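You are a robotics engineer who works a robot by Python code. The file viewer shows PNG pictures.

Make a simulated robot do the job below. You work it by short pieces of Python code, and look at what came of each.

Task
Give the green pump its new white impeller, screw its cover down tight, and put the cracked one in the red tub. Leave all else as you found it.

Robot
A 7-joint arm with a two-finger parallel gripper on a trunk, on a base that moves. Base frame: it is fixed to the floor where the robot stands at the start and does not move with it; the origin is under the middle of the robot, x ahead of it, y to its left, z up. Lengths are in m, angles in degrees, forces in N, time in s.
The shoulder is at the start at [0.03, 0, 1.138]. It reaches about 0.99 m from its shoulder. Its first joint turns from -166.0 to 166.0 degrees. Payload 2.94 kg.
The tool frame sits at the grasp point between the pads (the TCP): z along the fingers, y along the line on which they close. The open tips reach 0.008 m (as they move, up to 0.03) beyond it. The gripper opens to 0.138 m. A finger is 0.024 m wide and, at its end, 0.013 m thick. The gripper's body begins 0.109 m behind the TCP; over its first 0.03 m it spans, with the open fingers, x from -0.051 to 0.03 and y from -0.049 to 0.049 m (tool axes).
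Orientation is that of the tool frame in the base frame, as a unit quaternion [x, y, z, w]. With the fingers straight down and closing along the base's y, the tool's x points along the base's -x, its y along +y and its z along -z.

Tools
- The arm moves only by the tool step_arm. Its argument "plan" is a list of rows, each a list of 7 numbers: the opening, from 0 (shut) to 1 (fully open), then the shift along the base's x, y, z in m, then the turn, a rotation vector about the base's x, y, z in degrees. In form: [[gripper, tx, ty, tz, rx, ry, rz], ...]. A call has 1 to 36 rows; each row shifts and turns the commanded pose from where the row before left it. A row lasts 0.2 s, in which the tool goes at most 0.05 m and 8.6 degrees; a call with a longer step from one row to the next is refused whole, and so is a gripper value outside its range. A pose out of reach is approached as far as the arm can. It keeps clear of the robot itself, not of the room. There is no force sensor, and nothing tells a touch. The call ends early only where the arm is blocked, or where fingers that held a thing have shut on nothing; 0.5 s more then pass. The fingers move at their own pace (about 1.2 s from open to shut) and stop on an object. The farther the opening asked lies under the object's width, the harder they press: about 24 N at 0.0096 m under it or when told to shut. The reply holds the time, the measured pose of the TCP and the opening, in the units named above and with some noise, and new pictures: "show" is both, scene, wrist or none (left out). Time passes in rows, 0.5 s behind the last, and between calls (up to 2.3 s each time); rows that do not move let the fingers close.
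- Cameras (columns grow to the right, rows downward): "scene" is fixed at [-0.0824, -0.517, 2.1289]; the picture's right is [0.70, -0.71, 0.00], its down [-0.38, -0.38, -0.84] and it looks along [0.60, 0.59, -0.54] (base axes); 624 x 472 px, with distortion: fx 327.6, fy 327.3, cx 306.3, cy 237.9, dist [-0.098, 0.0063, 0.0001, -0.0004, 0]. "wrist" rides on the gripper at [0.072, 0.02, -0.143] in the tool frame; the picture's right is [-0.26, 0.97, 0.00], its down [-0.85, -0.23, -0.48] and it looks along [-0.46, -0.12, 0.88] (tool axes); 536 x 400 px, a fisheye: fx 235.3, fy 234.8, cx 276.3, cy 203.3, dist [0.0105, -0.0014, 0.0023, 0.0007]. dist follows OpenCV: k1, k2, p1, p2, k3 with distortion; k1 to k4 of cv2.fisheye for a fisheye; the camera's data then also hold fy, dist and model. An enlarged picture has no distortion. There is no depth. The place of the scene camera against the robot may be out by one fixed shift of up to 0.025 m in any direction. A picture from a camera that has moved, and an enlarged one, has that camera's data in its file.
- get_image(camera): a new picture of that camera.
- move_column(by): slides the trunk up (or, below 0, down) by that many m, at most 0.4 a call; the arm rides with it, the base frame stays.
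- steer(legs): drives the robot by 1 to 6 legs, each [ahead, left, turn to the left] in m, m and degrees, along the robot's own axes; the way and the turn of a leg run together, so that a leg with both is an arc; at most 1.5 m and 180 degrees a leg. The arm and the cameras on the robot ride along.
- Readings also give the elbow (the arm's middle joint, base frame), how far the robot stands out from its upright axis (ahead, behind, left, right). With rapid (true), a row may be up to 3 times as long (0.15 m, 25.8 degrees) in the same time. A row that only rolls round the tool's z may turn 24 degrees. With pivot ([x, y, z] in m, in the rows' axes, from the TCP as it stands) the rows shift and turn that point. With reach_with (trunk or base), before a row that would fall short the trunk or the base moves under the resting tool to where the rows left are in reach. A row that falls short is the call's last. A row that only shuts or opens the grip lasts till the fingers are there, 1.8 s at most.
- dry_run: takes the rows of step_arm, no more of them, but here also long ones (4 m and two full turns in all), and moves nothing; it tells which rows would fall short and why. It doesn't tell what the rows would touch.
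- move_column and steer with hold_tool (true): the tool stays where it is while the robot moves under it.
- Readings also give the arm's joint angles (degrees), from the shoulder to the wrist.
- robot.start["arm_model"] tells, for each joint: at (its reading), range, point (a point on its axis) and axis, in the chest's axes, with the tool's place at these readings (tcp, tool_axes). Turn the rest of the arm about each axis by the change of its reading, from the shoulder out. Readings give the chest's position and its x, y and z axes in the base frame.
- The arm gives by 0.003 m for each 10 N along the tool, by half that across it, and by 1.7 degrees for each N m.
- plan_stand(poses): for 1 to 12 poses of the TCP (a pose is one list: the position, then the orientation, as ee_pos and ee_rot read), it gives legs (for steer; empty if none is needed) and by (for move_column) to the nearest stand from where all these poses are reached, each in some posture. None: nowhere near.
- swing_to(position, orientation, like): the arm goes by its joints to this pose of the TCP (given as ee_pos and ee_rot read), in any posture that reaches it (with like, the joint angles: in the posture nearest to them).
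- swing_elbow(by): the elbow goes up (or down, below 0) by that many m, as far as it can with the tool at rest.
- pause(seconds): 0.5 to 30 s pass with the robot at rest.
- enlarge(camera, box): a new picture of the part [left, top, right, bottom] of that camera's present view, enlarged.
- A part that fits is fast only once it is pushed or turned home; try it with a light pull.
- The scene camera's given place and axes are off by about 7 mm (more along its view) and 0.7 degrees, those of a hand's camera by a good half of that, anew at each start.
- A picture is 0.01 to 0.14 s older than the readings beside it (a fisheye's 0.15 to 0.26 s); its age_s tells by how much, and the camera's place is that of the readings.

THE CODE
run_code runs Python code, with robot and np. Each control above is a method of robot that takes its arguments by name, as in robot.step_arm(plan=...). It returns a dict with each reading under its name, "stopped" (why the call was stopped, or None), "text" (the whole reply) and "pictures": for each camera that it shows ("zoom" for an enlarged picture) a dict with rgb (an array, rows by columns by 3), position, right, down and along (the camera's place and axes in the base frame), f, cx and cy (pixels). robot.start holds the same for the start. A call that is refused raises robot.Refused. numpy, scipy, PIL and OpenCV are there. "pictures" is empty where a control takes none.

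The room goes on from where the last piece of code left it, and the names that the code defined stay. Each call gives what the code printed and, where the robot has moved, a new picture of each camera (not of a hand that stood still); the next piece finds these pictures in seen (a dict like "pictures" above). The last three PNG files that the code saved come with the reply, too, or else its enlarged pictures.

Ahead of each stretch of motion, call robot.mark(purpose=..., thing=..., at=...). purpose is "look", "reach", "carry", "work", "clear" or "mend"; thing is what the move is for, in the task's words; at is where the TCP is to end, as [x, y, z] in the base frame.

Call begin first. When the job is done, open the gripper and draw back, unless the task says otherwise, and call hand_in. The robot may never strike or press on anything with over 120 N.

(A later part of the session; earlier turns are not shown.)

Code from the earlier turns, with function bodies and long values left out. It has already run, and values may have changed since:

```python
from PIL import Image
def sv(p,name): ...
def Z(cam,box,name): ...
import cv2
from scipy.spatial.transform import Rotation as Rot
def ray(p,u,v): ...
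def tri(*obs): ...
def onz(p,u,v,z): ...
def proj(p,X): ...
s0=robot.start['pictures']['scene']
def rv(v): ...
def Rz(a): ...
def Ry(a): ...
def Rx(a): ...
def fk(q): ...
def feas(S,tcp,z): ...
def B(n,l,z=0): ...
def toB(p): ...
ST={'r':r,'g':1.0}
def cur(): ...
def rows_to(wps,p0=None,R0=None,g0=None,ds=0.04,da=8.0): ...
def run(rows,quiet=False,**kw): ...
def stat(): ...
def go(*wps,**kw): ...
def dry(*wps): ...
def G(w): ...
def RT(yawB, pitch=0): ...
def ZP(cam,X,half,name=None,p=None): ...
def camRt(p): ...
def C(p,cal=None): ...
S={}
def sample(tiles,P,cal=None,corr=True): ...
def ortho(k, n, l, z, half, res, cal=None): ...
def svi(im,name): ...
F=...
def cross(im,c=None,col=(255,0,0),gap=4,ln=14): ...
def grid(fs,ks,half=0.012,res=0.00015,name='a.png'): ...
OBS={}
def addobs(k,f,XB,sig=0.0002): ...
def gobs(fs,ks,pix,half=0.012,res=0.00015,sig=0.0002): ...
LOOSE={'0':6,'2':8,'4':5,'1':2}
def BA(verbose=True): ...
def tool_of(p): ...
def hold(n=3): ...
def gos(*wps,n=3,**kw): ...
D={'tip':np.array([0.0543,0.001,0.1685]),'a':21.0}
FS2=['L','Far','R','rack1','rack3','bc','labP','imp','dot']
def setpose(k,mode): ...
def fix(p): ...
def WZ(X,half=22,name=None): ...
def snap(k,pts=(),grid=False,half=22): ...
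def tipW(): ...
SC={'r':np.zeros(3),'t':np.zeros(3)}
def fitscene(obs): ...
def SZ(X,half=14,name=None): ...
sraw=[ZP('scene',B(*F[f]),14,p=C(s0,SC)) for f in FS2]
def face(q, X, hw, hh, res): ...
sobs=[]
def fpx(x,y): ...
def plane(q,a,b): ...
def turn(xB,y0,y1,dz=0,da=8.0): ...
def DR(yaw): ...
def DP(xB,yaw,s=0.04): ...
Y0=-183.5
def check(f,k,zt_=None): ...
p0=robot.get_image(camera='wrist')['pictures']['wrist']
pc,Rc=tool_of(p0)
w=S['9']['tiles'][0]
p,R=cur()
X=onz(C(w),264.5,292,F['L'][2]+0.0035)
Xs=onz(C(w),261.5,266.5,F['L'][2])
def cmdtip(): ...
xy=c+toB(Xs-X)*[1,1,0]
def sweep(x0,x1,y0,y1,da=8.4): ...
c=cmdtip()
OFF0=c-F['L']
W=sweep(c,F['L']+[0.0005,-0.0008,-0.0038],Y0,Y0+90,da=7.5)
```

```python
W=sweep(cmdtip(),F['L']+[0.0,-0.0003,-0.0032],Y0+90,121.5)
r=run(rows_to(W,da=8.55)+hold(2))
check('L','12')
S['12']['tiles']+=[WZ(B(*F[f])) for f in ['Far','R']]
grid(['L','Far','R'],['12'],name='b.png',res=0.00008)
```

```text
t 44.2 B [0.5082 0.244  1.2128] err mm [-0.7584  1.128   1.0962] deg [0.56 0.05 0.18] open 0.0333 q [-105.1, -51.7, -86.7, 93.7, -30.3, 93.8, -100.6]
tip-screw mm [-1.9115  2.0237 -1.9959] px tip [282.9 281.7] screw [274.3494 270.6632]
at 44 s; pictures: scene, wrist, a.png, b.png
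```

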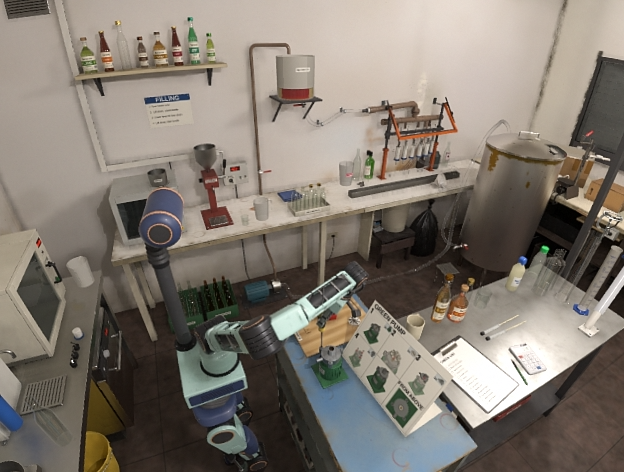

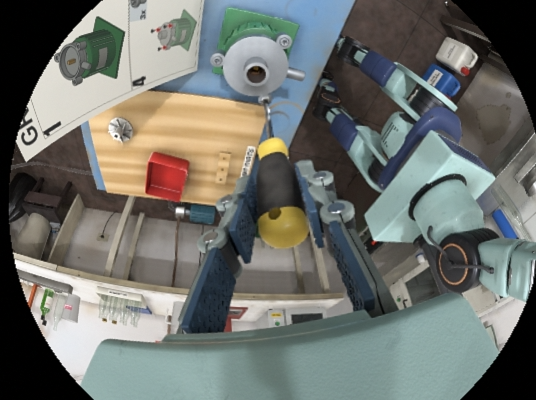

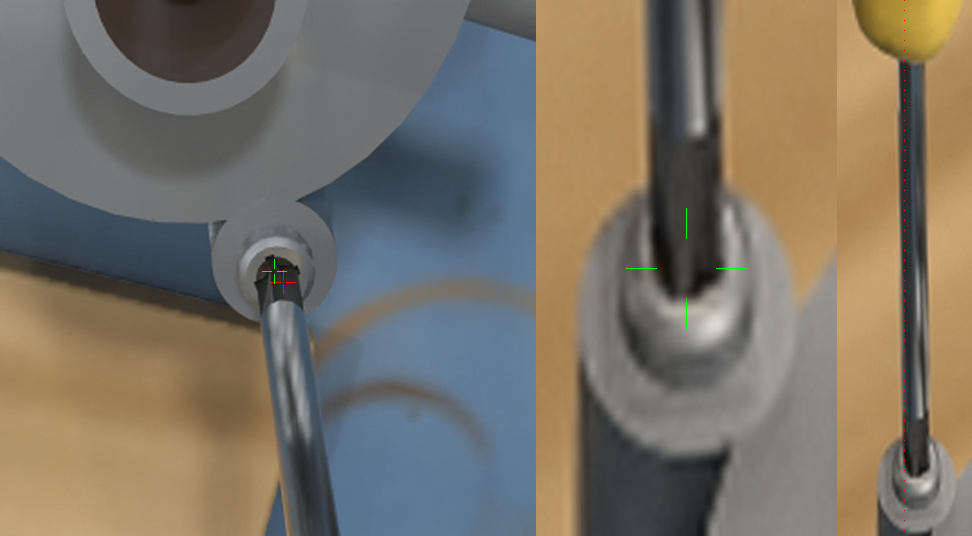

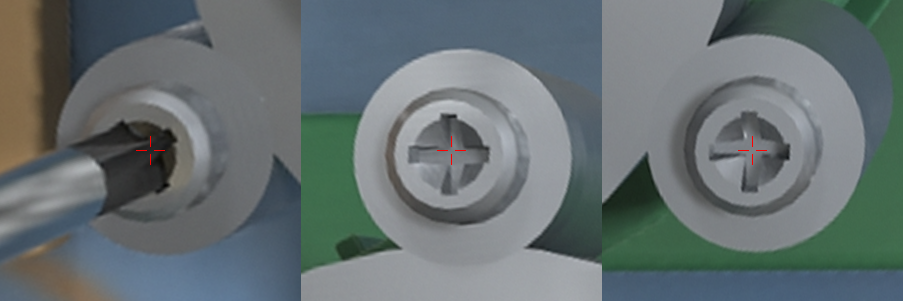

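```python
ZS={'L':0.00085,'Far':0.0,'R':0.0}
def back(f,y0,y1,h=0.007,off=(0.0005,-0.0008)):
    c=cmdtip(); top=F[f]+[off[0],off[1],ZS[f]+h]
    W=[DP([c[0],c[1],top[2]+0.001],y0,0.006)]+sweep([c[0],c[1],top[2]+0.001],top,y0,y1)
    return run(rows_to(W,da=8.55)+hold(3))
r=back('L',121.5,-148.5)
check('L','13',F['L'][2]+ZS['L'])
svi(cross(ortho('13',F['L'][0],F['L'][1],F['L'][2]+ZS['L'],0.015,0.00006)),'b.png')
```

```text
t 52.5 B [0.5129 0.2562 1.2246] err mm [-0.4189 -0.5419  1.8462] deg [-0.16 -0.01  0.34] open 0.0333 q [-21.0, 19.3, -29.8, 90.4, -3.6, 89.2, 140.3]
tip-screw mm [ 0.5454 -1.9716  8.8511] px tip [292.1 302.8] screw [274.1067 275.4241]
at 53 s; pictures: scene, wrist, a.png, b.png
```

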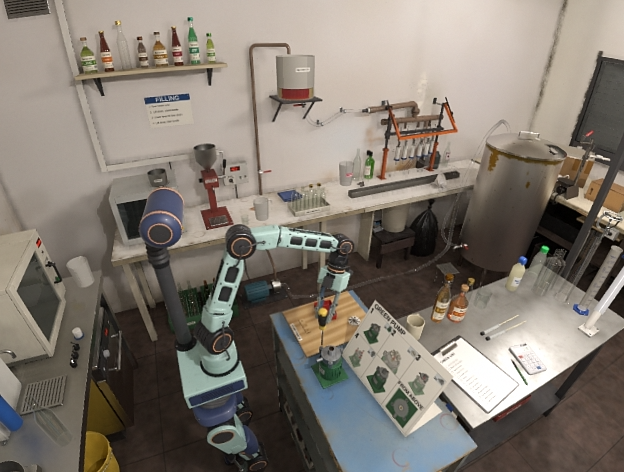

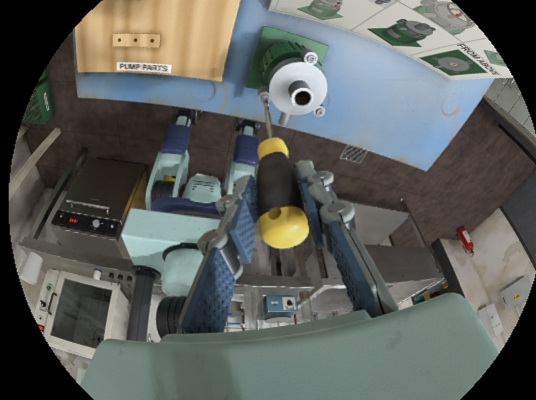

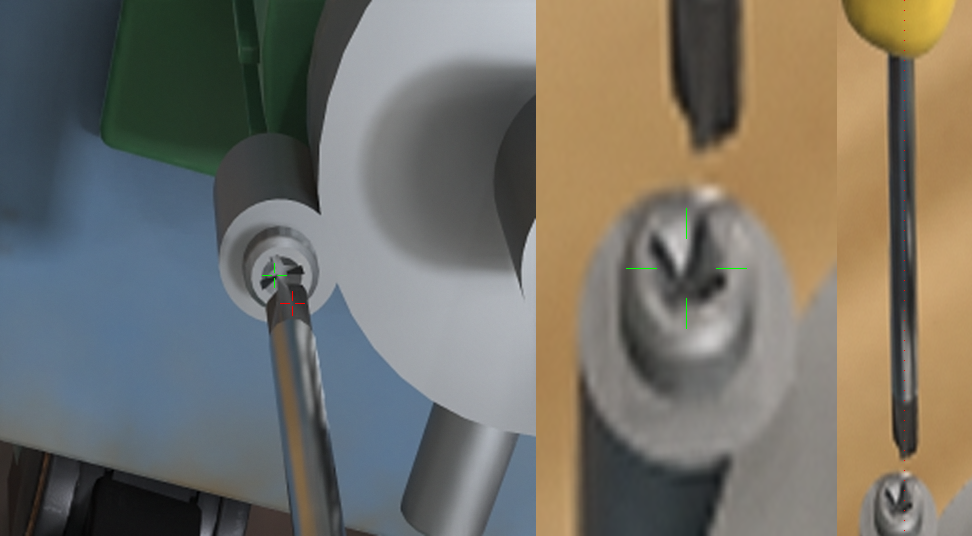

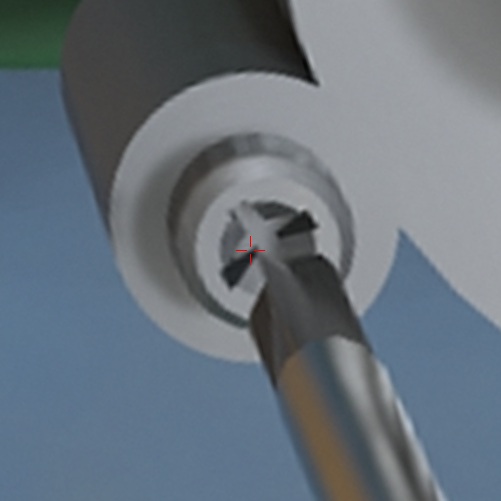

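```python
def meas(k,f,wt_,ws_,st_=None,ss_=(691,266),upd=True):
    s=S[k];w=C(s['tiles'][0]);X0,rt=s['face'];p=np.array(s['r']['ee_pos']);R=Rot.from_quat(s['r']['ee_rot']).as_matrix()
    sh=X0-onz(w,*ws_,X0[2]); w['position']=w['position']+sh; p=p+sh
    if st_ is not None:
        sc=C(s['sc'],SC); Xf=X0+(st_[0]-ss_[0])*0.00008*rt+(st_[1]-ss_[1])*0.00008*np.array([0,0,-1.])
        X,e=tri((w,*wt_),(sc,*proj(sc,Xf)))
    else:
        X=onz(w,*wt_,(p+R@D['tip'])[2]);e=[0]
    t=R.T@(X-p); d=toB(X-X0); print('tip rel mm',d*1e3,'miss',round(e[0]*2e3,2),'tool tip',t,'was',D['tip'],'reading shift',toB(sh)*1e3)
    if upd:
        D['a']+=np.degrees(np.arctan2(t[0]+0.002,t[2]-0.015)-np.arctan2(D['tip'][0]+0.002,D['tip'][2]-0.015)); D['tip']=t
    err=d-(cmdtip()-toB(X0)); print('a',D['a'],'true-cmd mm',err*1e3); return err
err=meas('13','L',(286.5,285),(282,275.5),(711,143))
```

```text
tip rel mm [2.1019 0.4393 8.0895] miss 0.09 tool tip [0.057  0.0018 0.1709] was [0.0546 0.002  0.171 ] reading shift [-0.2842  1.0998  0.    ]
a 21.779989853754657 true-cmd mm [-0.2456 -0.0628  1.8499]
at 53 s; pictures: none, as the robot has not moved
```

```python
def stroke(f,y0,y1,err,depth=0.0040,endoff=(0.0,-0.0003),rise=None):
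    top=F[f]+[0,0,ZS[f]]; e=np.array([err[0],err[1],0]); dz=(y1-y0)/360*0.001 if rise is None else rise
    x0=top-e+[0,0,-depth]; xm=top+[endoff[0],endoff[1],-depth+dz/3]; x1=top+[endoff[0],endoff[1],-depth+dz]; ym=y0+(y1-y0)/3
    run(rows_to([DP(top-e+[0,0,0.002],y0),DP(x0,y0,0.0021)]),quiet=True)
    r=run(rows_to(sweep(x0,xm,y0,ym)+sweep(xm,x1,ym,y1),da=8.55)); ZS[f]+=dz; return r
def peek(f,name='b.png'):
    X0=B(*(F[f]+[0,0,ZS[f]]));w=WZ(X0,16);a=w['rgb'].copy();cross(a,proj(C(w),tipW()),gap=3,ln=12)
    sc=ZP('scene',X0,14,p=C(s0,SC)); im,_=face(C(sc,SC),B(*F[f]),0.012,0.0214,0.00008); im=np.vstack([im,im[-1:]])[:536]; cross(im,(150,268),col=(0,255,0),gap=70,ln=100)
    out=np.hstack([a[:,130:430],im])[60:476]; svi(out,name); return out
r=stroke('L',-146.5,123.5,err); pk=peek('L')
r=back('L',123.5,-146.5,off=(0.0002,0.0))
check('L','14',F['L'][2]+ZS['L'])
svi(np.hstack([pk,cross(ortho('14',F['L'][0],F['L'][1],F['L'][2]+ZS['L'],0.0125,0.00006))[:416]]),'b.png')
```

```text
t 60.6 B [0.51   0.2438 1.2122] err mm [ 0.5899  0.4745 -0.9383] deg [-0.15  0.29  0.06] open 0.0333 q [-106.3, -53.2, -86.0, 92.7, -31.6, 95.8, -101.0]
t 68.4 B [0.5129 0.2583 1.2252] err mm [0.2236 0.252  1.0617] deg [0.02 0.08 0.19] open 0.0333 q [-22.2, 19.7, -30.7, 90.2, -4.1, 89.7, 138.7]
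tip-screw mm [0.0847 0.2697 8.0746] px tip [267.8346 295.5045] screw [266.0559 270.8888]
at 68 s; pictures: scene, wrist, a.png, b.png
```

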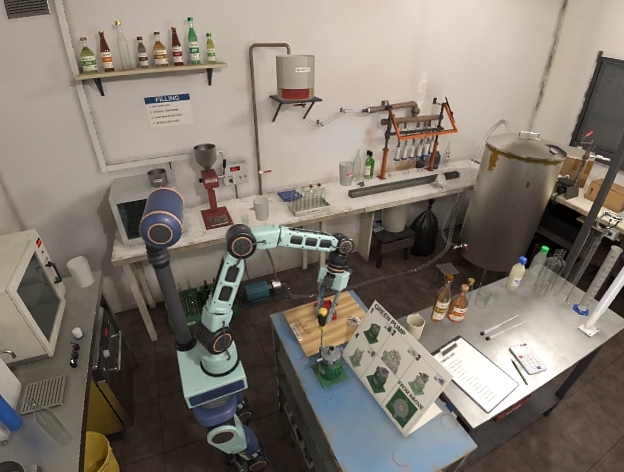

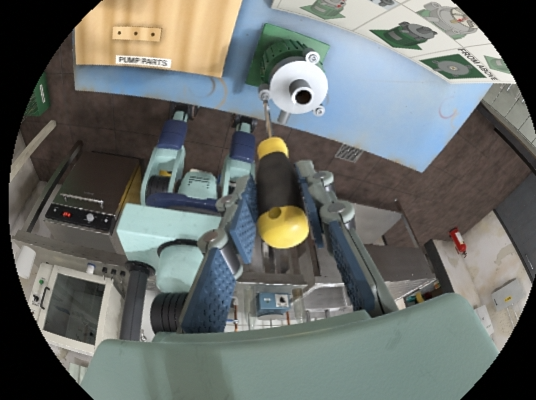

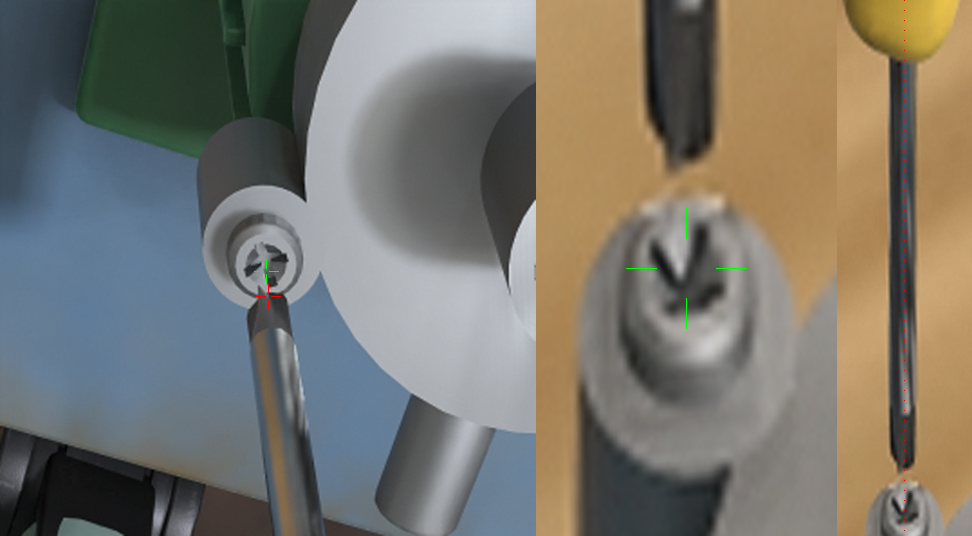

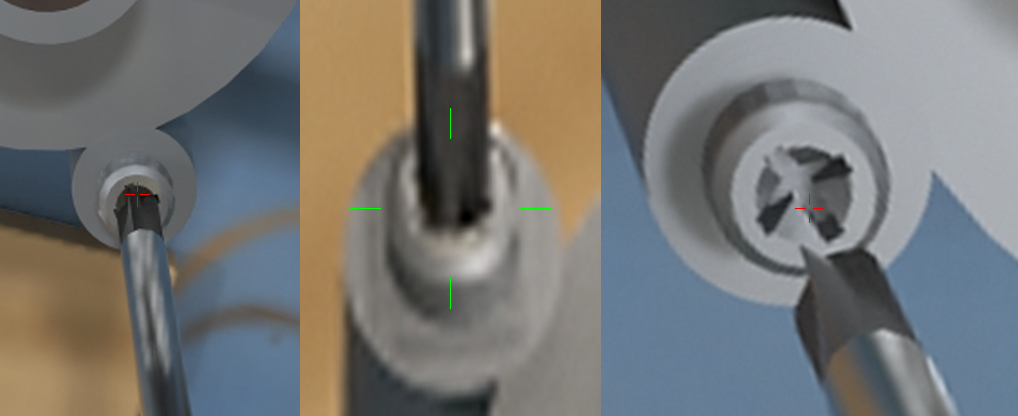

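```python
err=meas('14','L',(267,294),(266.5,264),(684,162),upd=False)
HS=[]
def hpic(f):
    sc=ZP('scene',B(*F[f]),14,p=C(s0,SC)); im,_=face(C(sc,SC),B(*F[f]),0.011,0.017,0.00008); HS.append((f,ZS[f],im)); return im
def showh(ims,name='c.png'):
    out=np.hstack(ims).copy()
    for y in range(12,out.shape[0],25): out[y,::12]=(255,0,0)
    svi(out,name)
HS+=[('L',z,face(C(S[k]['sc'],SC),B(*F['L']),0.011,0.017,0.00008)[0]) for k,z in [('9',0),('13',0.00085),('14',0.0016)]]
r=stroke('L',-146.5,123.5,err); pk=peek('L')
c=cmdtip(); r=gos(DP([c[0],c[1],F['L'][2]+ZS['L']+0.009],123.5,0.006),n=1)
hpic('L'); showh([h[2] for h in HS[-4:]])
```

```text
tip rel mm [-0.5386  0.2545  8.3741] miss 0.07 tool tip [0.0573 0.0018 0.1705] was [0.057  0.0018 0.1709] reading shift [-0.9438 -0.2236  0.    ]
a 21.779989853754657 true-cmd mm [-0.7386  0.2545  1.3741]
t 76.6 B [0.5082 0.2436 1.2123] err mm [-1.1101  0.8745 -1.5883] deg [-0.21  0.08 -0.14] open 0.0333 q [-106.1, -54.2, -85.0, 92.9, -32.5, 96.0, -100.2]
t 77.5 B [0.5079 0.2432 1.2258] err mm [-1.5101  0.6745 -1.0883] deg [-0.12  0.04 -0.32] open 0.0333 q [-106.2, -53.3, -84.2, 91.5, -31.6, 97.5, -100.0]
at 77 s; pictures: scene, wrist, b.png, c.png
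```

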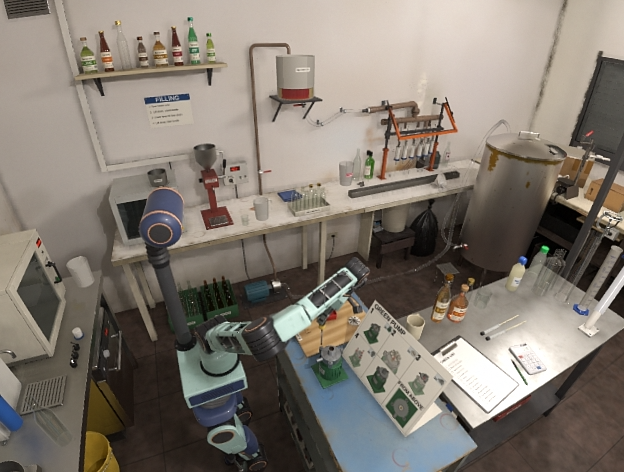

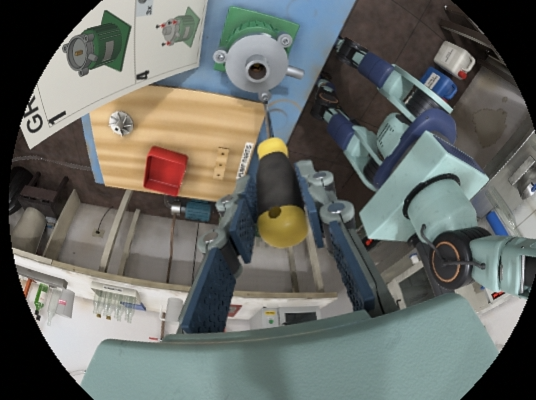

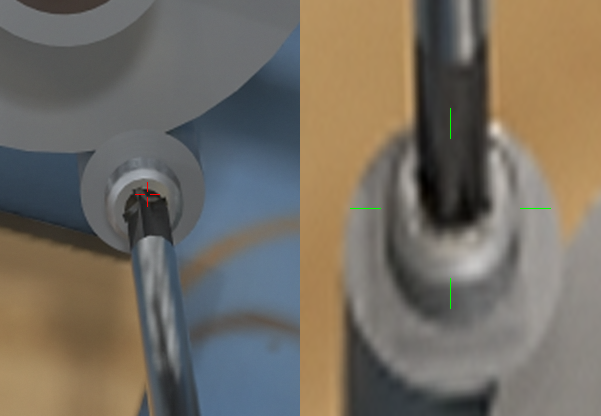

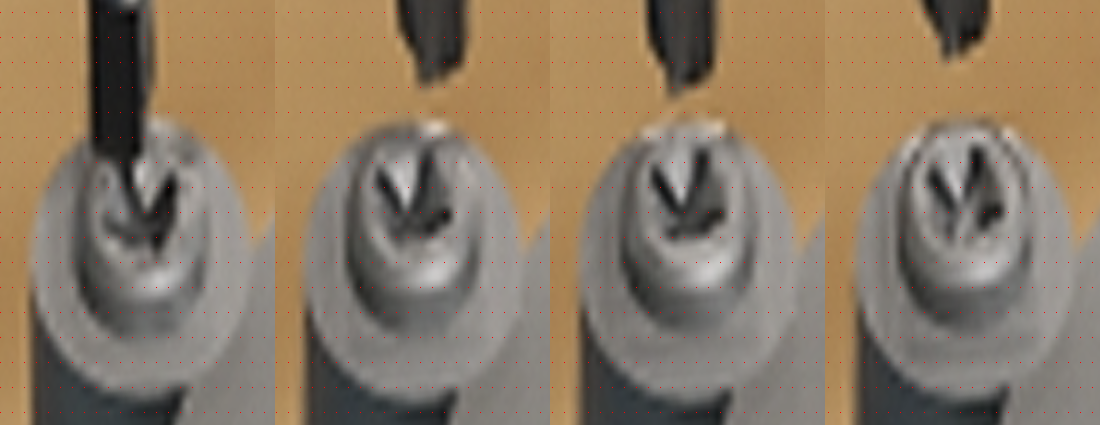

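```python
import matplotlib; matplotlib.use('Agg')
```

```text
Traceback (most recent call last):
  File "code38", line 2, in <module>
    import matplotlib; matplotlib.use('Agg')
    ^^^^^^^^^^^^^^^^^
ModuleNotFoundError: No module named 'matplotlib'
at 77 s; pictures: none, as the robot has not moved
```

```python
def hrise(im,ref):
    def prof(i,x0,x1): return cv2.GaussianBlur(cv2.cvtColor(i,cv2.COLOR_RGB2GRAY).astype('f4'),(0,0),1.5)[:,x0:x1]
    out=[]
    for y0,y1,x0,x1 in [(275,350,100,180),(375,415,90,170)]:
        m=cv2.matchTemplate(prof(im,x0,x1)[y0-45:y1+9],prof(ref,x0,x1)[y0:y1],cv2.TM_CCOEFF_NORMED)[:,0]; i=m.argmax(); out.append((round(float(45-i)*0.08,2),round(float(m[i]),2)))
    return out
for f,z,im in HS: print(z,hrise(im,HS[0][2]))
snap('15',pts=[B(*F['L'])],half=16)
svi(np.hstack([cross(ortho(k,F['L'][0],F['L'][1],F['L'][2]+0.001,0.0125,0.00006)) for k in ['12','15']]),'b.png')
```

```text
0 [(0.0, 1.0), (0.0, 1.0)]
0.00085 [(0.48, 0.98), (-0.4, 1.0)]
0.0016 [(0.56, 0.97), (-0.32, 1.0)]
0.0023499999999999997 [(0.8, 0.96), (-0.16, 0.99)]
at 77 s; pictures: b.png
```

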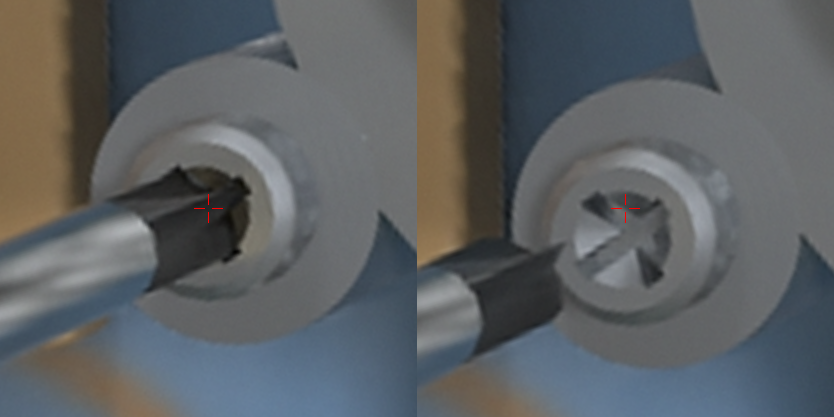

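```python
ZS['L']=0.001
CEN=(F['L']+F['Far']+F['R'])/3
def hop(f,y0,y1,h=0.007,off=(0.0008,-0.0005)):
    c=cmdtip(); top=F[f]+[off[0],off[1],ZS[f]+h]; n=max(8,int(np.ceil(abs(y1-y0)/8.4))); mid=(c+top)/2; out=mid-CEN; out[2]=0; out/=np.linalg.norm(out)
    W=[]
    for i in range(1,n+1):
        s=i/n; u=0.5-0.5*np.cos(np.pi*s); W.append(DP(c+(top-c)*u+np.sin(np.pi*s)*(out*0.012*np.sin(np.pi*s)+[0,0,0.012]),y0+(y1-y0)*s))
    robot.mark(purpose='reach',thing='next cover screw, with the screwdriver',at=W[-1][0].tolist())
    return run(rows_to(W,da=8.55)+hold(3))
r=hop('Far',123.5,-178.5)
check('Far','16'); hpic('Far')
svi(cross(ortho('16',*F['Far'],0.0125,0.00006)),'b.png')
```

```text
t 85.7 B [0.5848 0.2117 1.2228] err mm [ 0.1206 -1.0707  0.0984] deg [-0.18 -0.    0.03] open 0.0333 q [-15.8, 42.6, -51.8, 64.7, 21.1, 105.2, 148.0]
tip-screw mm [ 1.521  -1.9818  7.0872] px tip [286.2346 285.2045] screw [272.5337 276.8339]
at 86 s; pictures: scene, wrist, a.png, b.png
```

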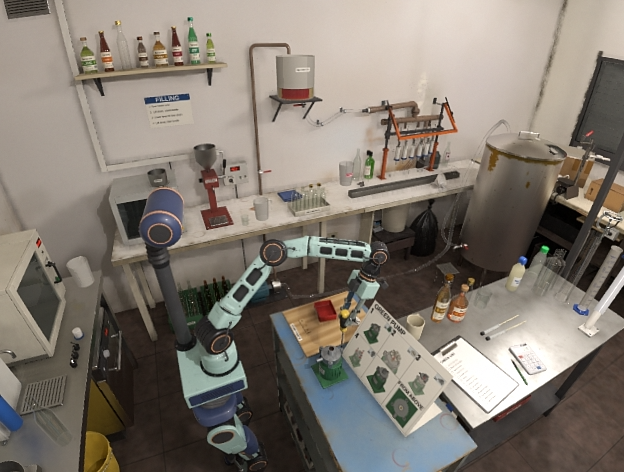

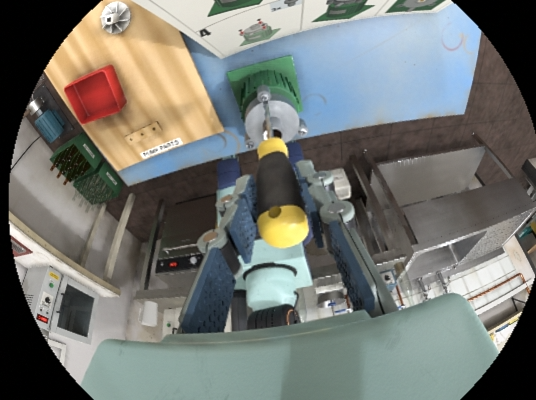

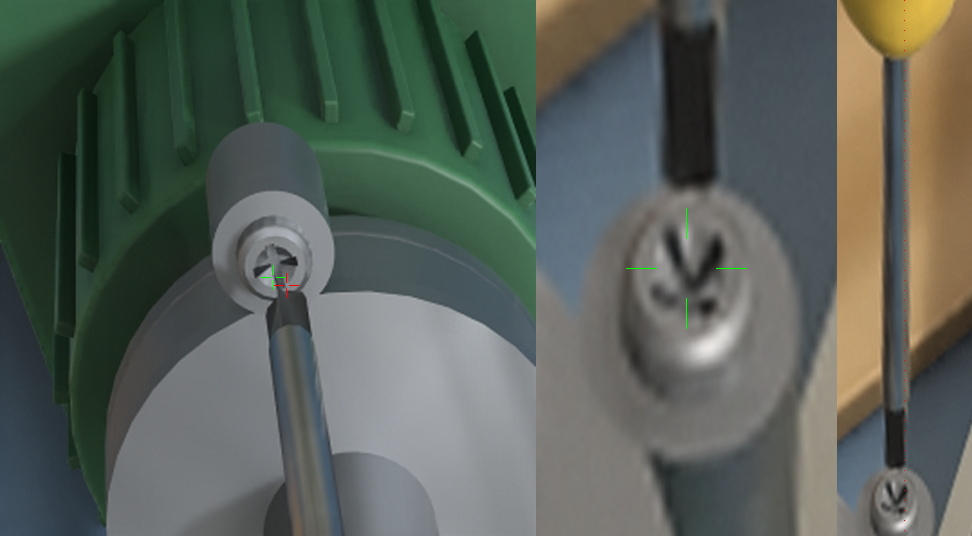

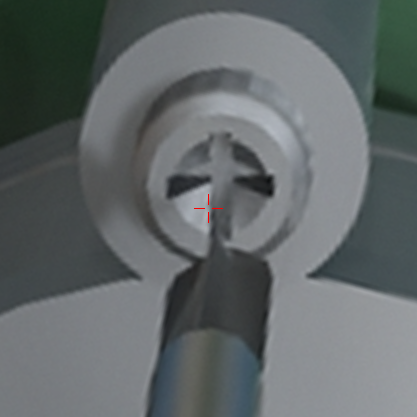

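```python
err=meas('16','Far',(285.5,290),(276,267),(690,187),(690,270),upd=False)
robot.mark(purpose='work',thing='unscrew the second cover screw',at=DP(F['Far'],135)[0].tolist())
r=stroke('Far',-178.5,136.5,err,depth=0.0042); hpic('Far'); pk=peek('Far')
r=back('Far',136.5,-43.5,off=(0.0002,-0.0002))
check('Far','17',F['Far'][2]+ZS['Far']); hpic('Far')
showh([h[2] for h in HS[-3:]])
for f,z,im in HS[-3:]: print(z,hrise(im,HS[-3][2]))
svi(np.hstack([pk,cross(ortho('17',F['Far'][0],F['Far'][1],F['Far'][2]+ZS['Far'],0.0125,0.00006))[:416]]),'b.png')
```

```text
tip rel mm [-0.274  -0.7262  7.4463] miss 0.39 tool tip [0.0563 0.0014 0.1708] was [0.057  0.0018 0.1709] reading shift [-1.2088  0.8458  0.    ]
a 21.779989853754657 true-cmd mm [-1.074  -0.2262  0.4463]
t 95.2 B [0.5811 0.204  1.2125] err mm [-0.0896 -1.4415  0.1234] deg [ 0.11  0.14 -0.25] open 0.0333 q [4.6, 34.3, -25.3, 69.5, 20.5, 100.2, -164.8]
t 100.8 B [0.566  0.2201 1.2238] err mm [0.3295 0.0538 0.2234] deg [-0.16  0.06 -0.03] open 0.0333 q [-21.5, 1.8, -27.0, 110.7, -16.8, 51.7, 46.9]
tip-screw mm [ 0.5088 -0.5782  7.2472] px tip [277.0346 305.8045] screw [272.948  277.2101]
0.0 [(0.0, 1.0), (0.0, 1.0)]
0.000875 [(0.64, 0.98), (0.0, 1.0)]
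0.000875 [(0.64, 0.98), (0.0, 1.0)]
at 101 s; pictures: scene, wrist, a.png, c.png, b.png
```

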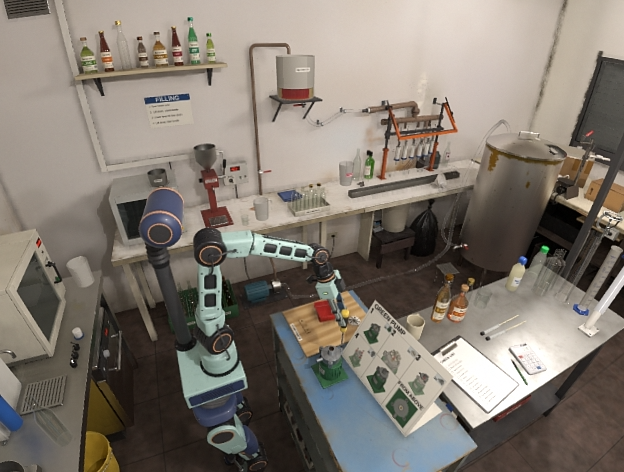

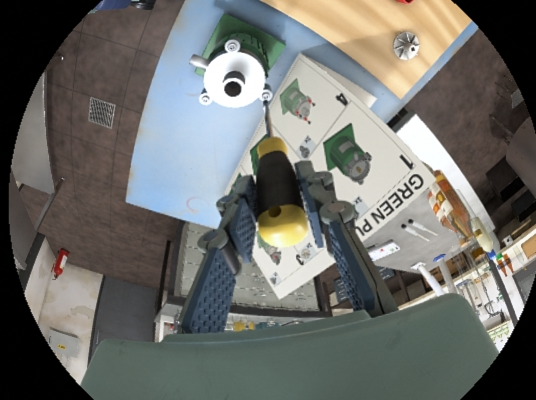

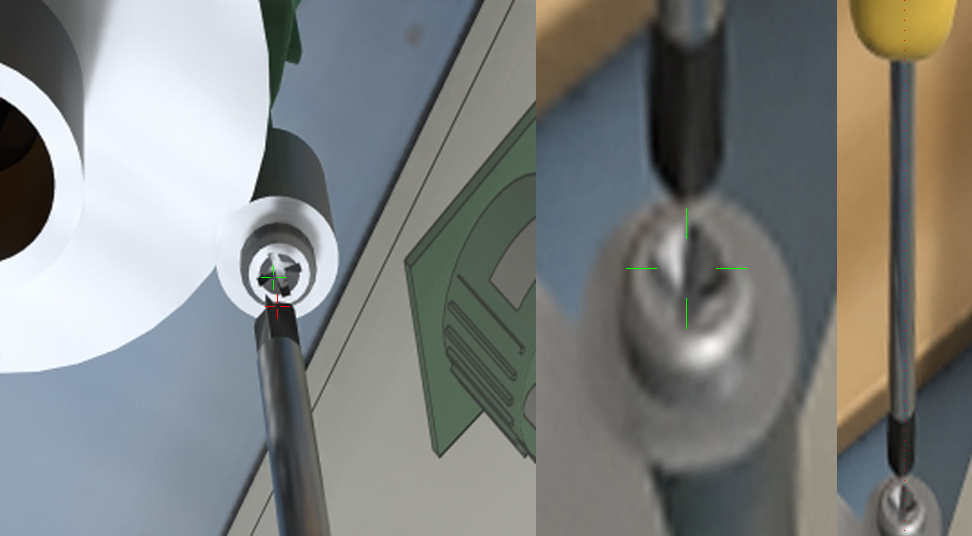

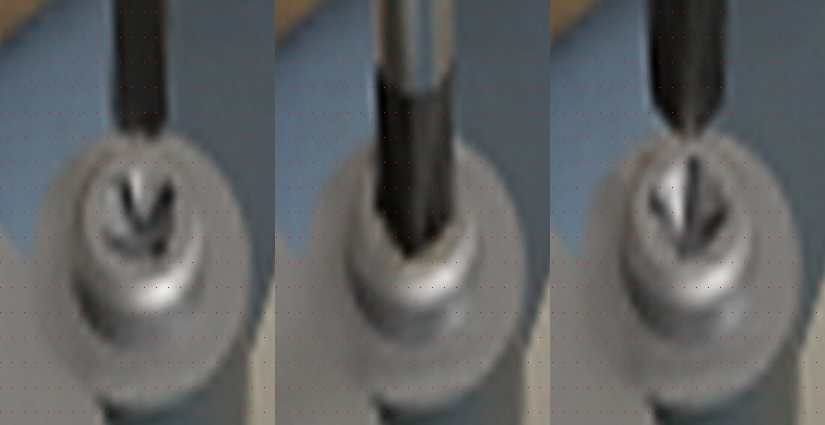

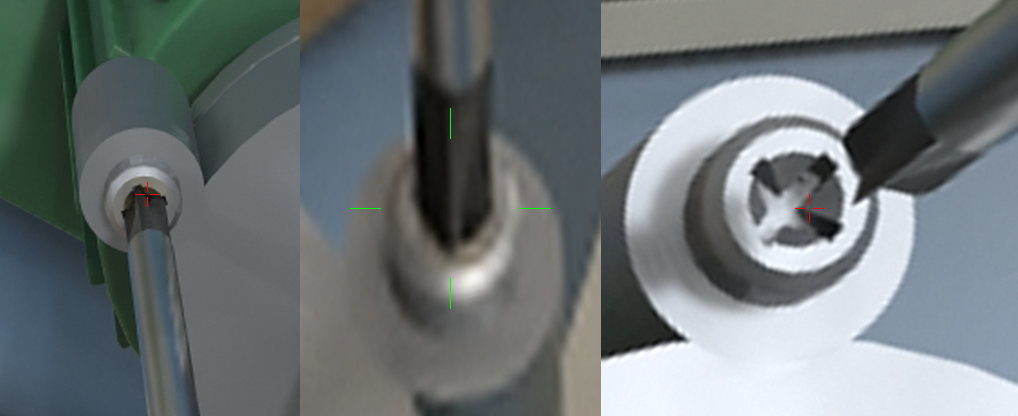

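```python
err=meas('17','Far',(275,303),(279,274),(687,193),(690,270),upd=False)
r=stroke('Far',-42.5,143.5,err,depth=0.0044,rise=0.0002); hpic('Far'); pk=peek('Far')
c=cmdtip(); r=gos(DP([c[0],c[1],F['Far'][2]+ZS['Far']+0.009],143.5,0.006),n=2)
hpic('Far'); hpic('L')
def avgface(f,n=6):
    ims=[]
    for i in range(n):
        sc=ZP('scene',B(*F[f]),12+i%3,p=C(s0,SC)); ims.append(face(C(sc,SC),B(*F[f]),0.011,0.017,0.00008)[0].astype('f4'))
    return np.mean(ims,0).astype('u1')
REF={f:face(C(sraw[i],SC),B(*F[f]),0.011,0.017,0.00008)[0] for i,f in enumerate(['L','Far','R'])}
NOW={f:avgface(f) for f in REF}; REF['R']=NOW['R']
for f in REF: print(f,hrise(NOW[f],REF[f]))
showh([REF['L'],NOW['L'],REF['Far'],NOW['Far']])
```

```text
tip rel mm [-0.7657 -0.9545  7.8089] miss 0.29 tool tip [0.0576 0.0016 0.1701] was [0.057  0.0018 0.1709] reading shift [-0.525  -0.8172  0.    ]
a 21.779989853754657 true-cmd mm [-0.9657 -0.7545  0.8089]
t 107.3 B [0.5818 0.2066 1.2128] err mm [0.3865 0.149  0.4234] deg [-0.37  0.19  0.19] open 0.0333 q [6.1, 34.4, -20.5, 68.2, 16.1, 100.5, -168.8]
t 108.5 B [0.5816 0.2069 1.2255] err mm [ 0.2865  0.449  -0.2766] deg [-0.02  0.13  0.14] open 0.0333 q [10.1, 33.5, -14.0, 66.5, 13.5, 102.0, -166.3]
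L [(0.96, 0.98), (0.08, 1.0)]
Far [(1.2, 0.98), (-0.08, 0.97)]
R [(0.0, 1.0), (0.0, 1.0)]
at 109 s; pictures: scene, wrist, b.png, c.png
```

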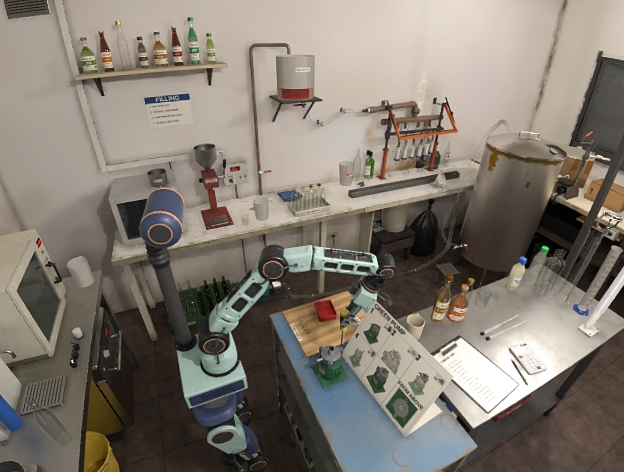

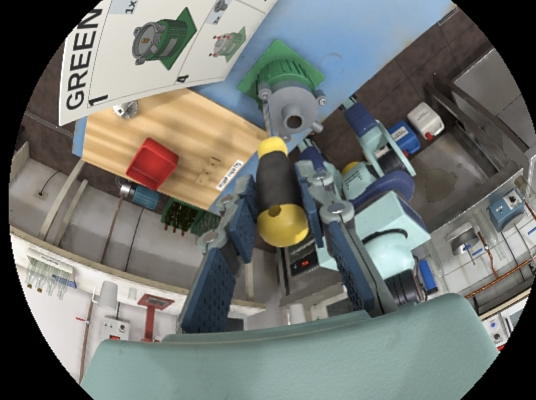

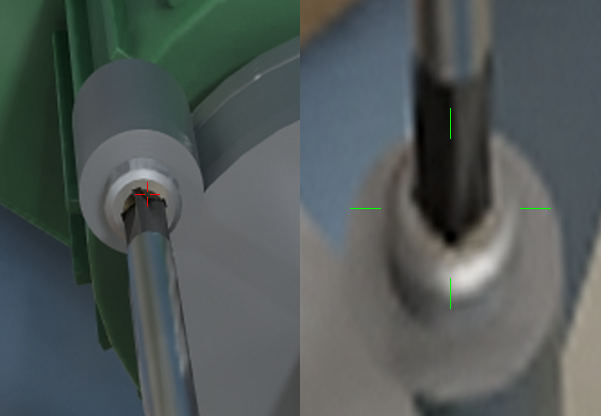

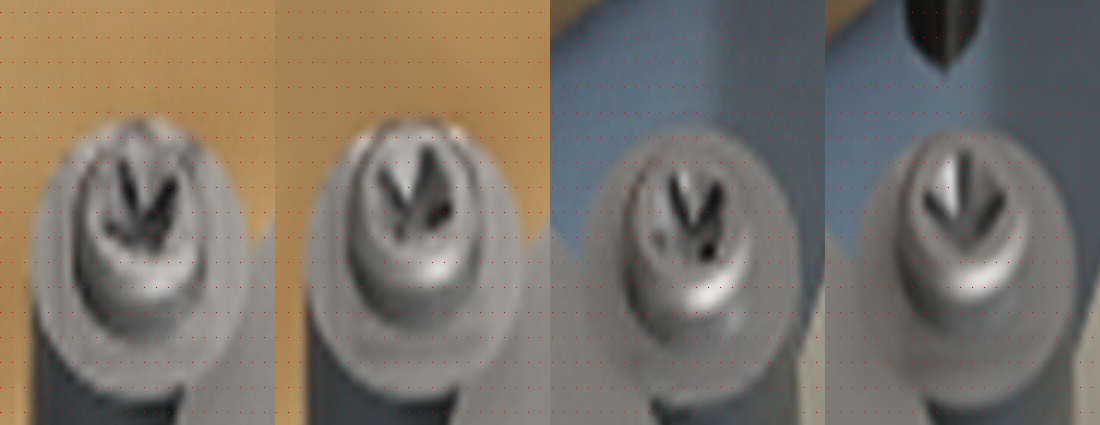

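```python
ZS['Far']=0.00125; ZS['L']=0.0009
r=back('Far',143.5,-126.5,off=(0.0008,0.0002),h=0.006)
check('Far','18',F['Far'][2]+ZS['Far'])
svi(cross(ortho('18',F['Far'][0],F['Far'][1],F['Far'][2]+ZS['Far'],0.0125,0.00006)),'b.png')
```

```text
t 116.1 B [0.5802 0.2217 1.2237] err mm [0.1217 0.1465 0.7484] deg [-0.16 -0.03  0.12] open 0.0333 q [-15.5, 26.3, -26.0, 80.1, -7.8, 86.6, 118.6]
tip-screw mm [ 1.1535 -0.0468  6.7589] px tip [277.6346 295.5045] screw [269.5166 280.3127]
at 116 s; pictures: scene, wrist, a.png, b.png
```

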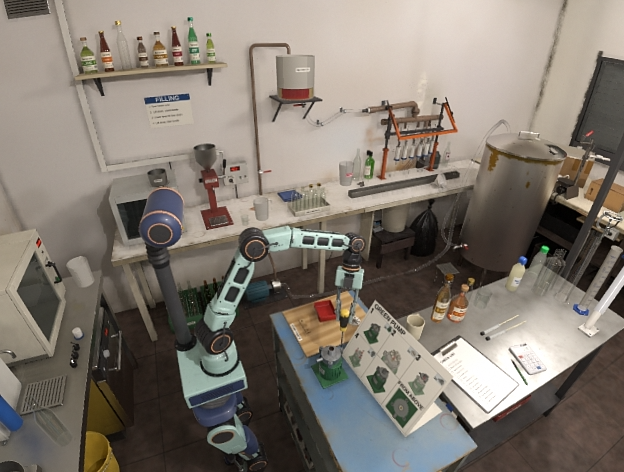

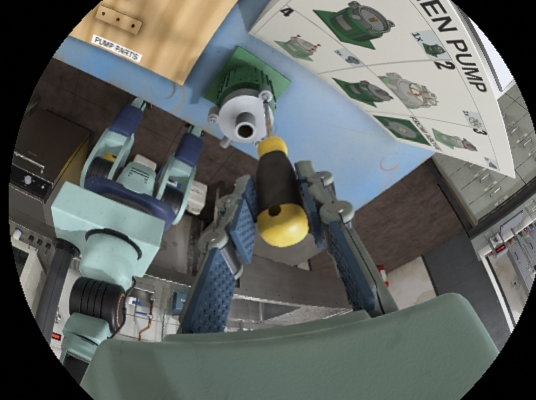

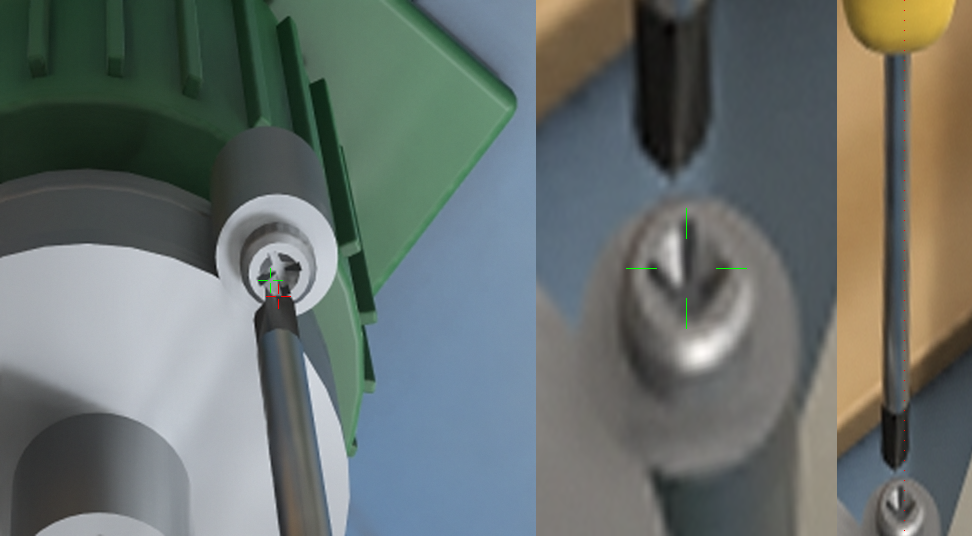

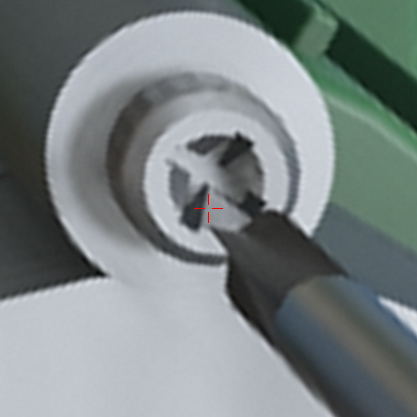

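```python
err=meas('18','Far',(276,294),(279,272),(672,177),(688,270),upd=False)
def cyc(f,k,y0,y1,ynext,err,depth=0.0056,off=(0.0012,0.0)):
    r=stroke(f,y0,y1,err,depth=depth); pk=peek(f)
    c=cmdtip(); r=gos(DP([c[0],c[1],F[f][2]+ZS[f]+0.007],y1,0.0065),n=0,quiet=True)
    im=avgface(f,3); print('rise',hrise(im,REF[f]),'assumed',ZS[f])
    snap(k,pts=[B(*F[f])],half=16)
    o=cross(ortho(k,F[f][0],F[f][1],F[f][2]+ZS[f],0.0125,0.00006))[:416]
    svi(np.hstack([pk,im[:416],o]),'b.png')
cyc('Far','19',-126.5,123.5,None,err)
```

```text
tip rel mm [-0.6832  0.8577  6.9797] miss 0.48 tool tip [0.0573 0.0015 0.1706] was [0.057  0.0018 0.1709] reading shift [-1.7448  0.3821  0.    ]
a 21.779989853754657 true-cmd mm [-1.4832  0.6577  0.9797]
t 123.9 B [0.5772 0.2033 1.213 ] err mm [-1.7411  0.0097  0.9539] deg [0.13 0.03 0.26] open 0.0328 q [11.8, 30.6, -15.8, 73.5, 19.3, 96.0, -151.6]
rise [(1.84, 0.98), (-0.08, 0.97)] assumed 0.0019444444444444444
at 125 s; pictures: scene, wrist, b.png
```

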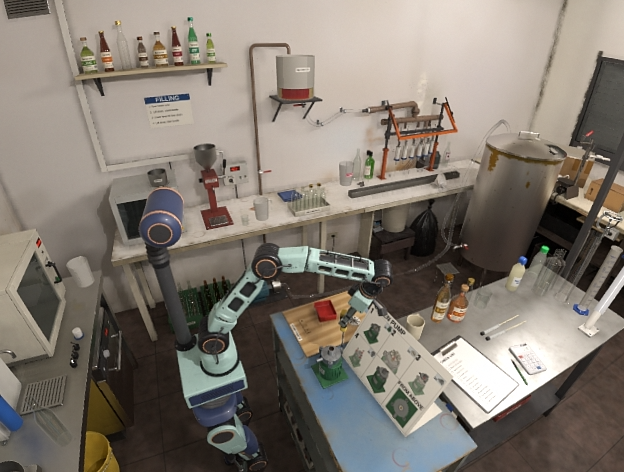

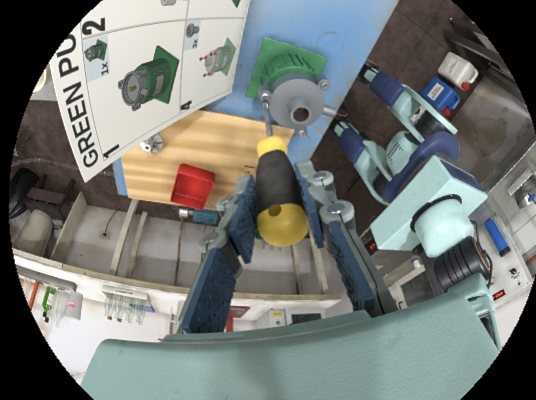

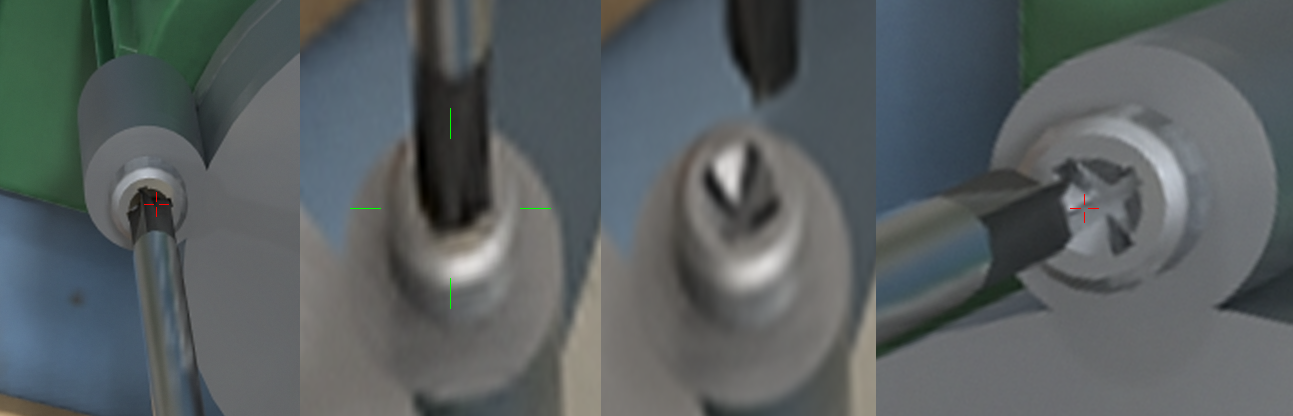

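```python
def bk(f,k,y0,y1,off=(0.0012,0.0)):
    c=cmdtip(); top=F[f]+[off[0],off[1],ZS[f]+0.006]
    run(rows_to(sweep(c,top,y0,y1),da=8.55)+hold(2))
    check(f,k,F[f][2]+ZS[f])
    a=np.array(Image.open('a.png')); o=cross(ortho(k,F[f][0],F[f][1],F[f][2]+ZS[f],0.0161,0.00006))[:536,100:436]
    svi(np.hstack([a,o]),'a.png')
bk('Far','20',123.5,-146.5)
WZ(cur()[0],50,'c.png');
```

```text
t 131.8 B [0.5826 0.2189 1.2252] err mm [-0.339   0.3505  1.5539] deg [-0.03  0.18 -0.04] open 0.0328 q [-11.5, 31.7, -27.1, 72.1, -1.7, 94.8, 132.8]
tip-screw mm [ 0.2478 -0.0932  7.5892] px tip [277.6346 295.5045] screw [273.2458 272.6762]
at 132 s; pictures: scene, wrist, a.png, c.png
```

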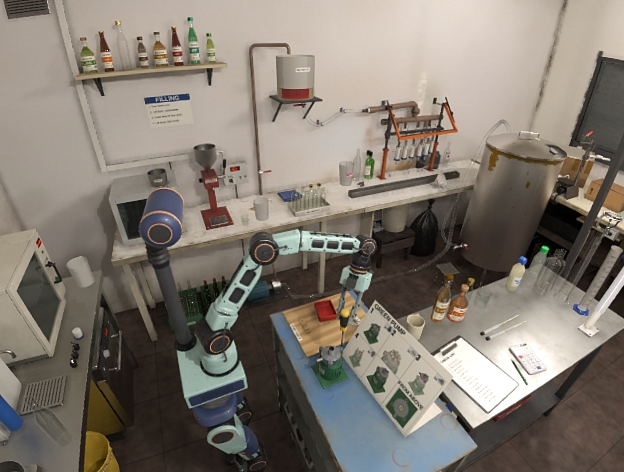

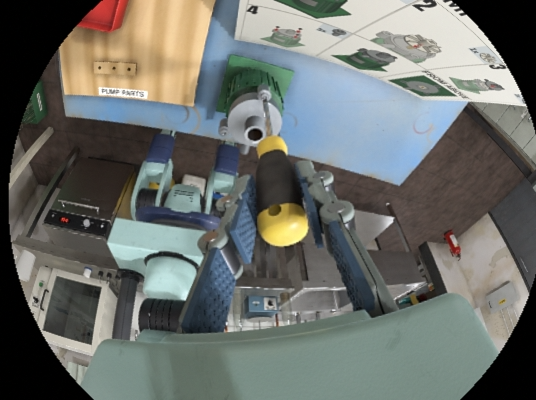

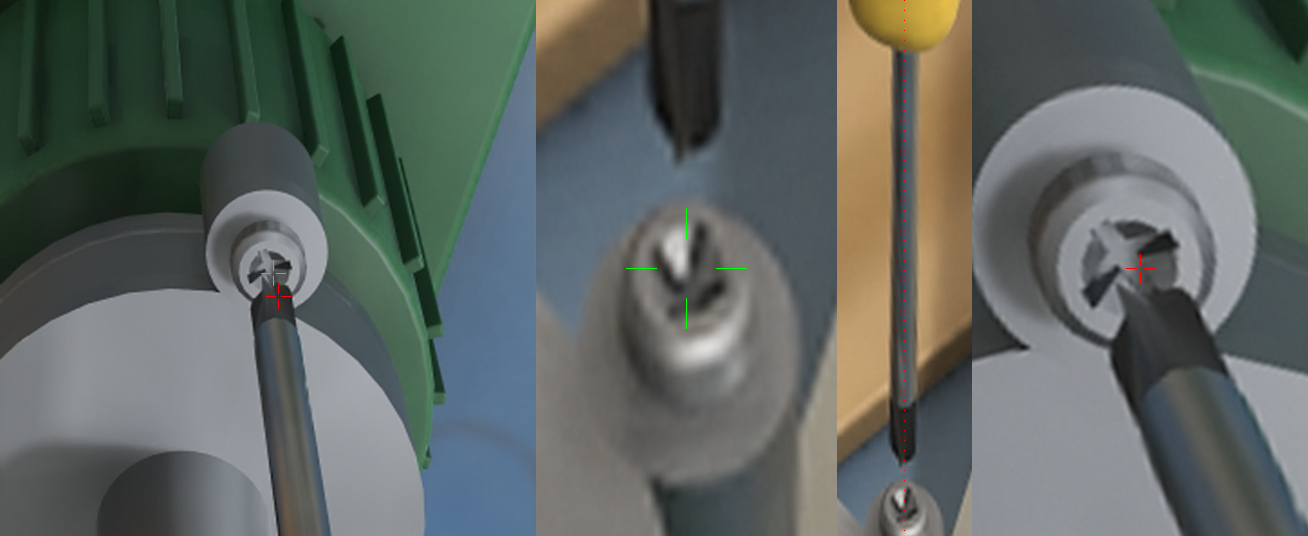

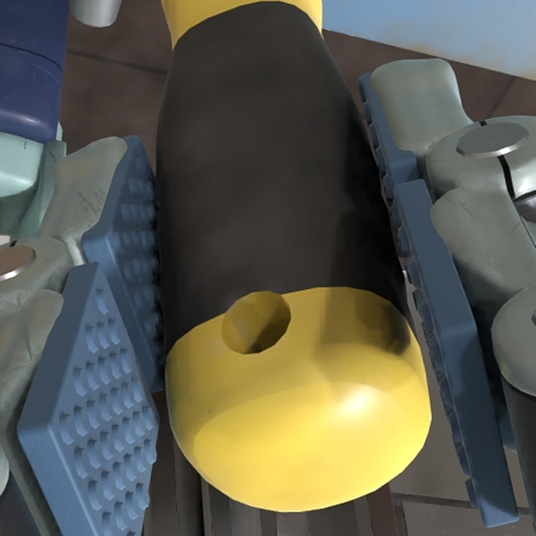

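```python
err=meas('20','Far',(270.5,283),(269,271),(686,154),(688,270)); D['a']=21.7; D['b']=0.3
cyc('Far','21',-146.5,143.5,None,err,depth=0.0054)
```

```text
tip rel mm [1.0621 1.0041 7.2931] miss 1.02 tool tip [0.0587 0.0009 0.1706] was [0.057  0.0018 0.1709] reading shift [-0.0521 -0.6496  0.    ]
a 22.360684965148142 true-cmd mm [-1.0041 -0.7438  1.5838]
t 140.6 B [0.5788 0.207  1.2153] err mm [-1.1498 -0.0721  1.9428] deg [ 0.23 -0.09  0.24] open 0.0328 q [12.3, 33.2, -9.9, 68.4, 11.5, 100.0, -165.2]
rise [(2.72, 0.98), (-0.08, 0.97)] assumed 0.00275
at 141 s; pictures: scene, wrist, b.png
```

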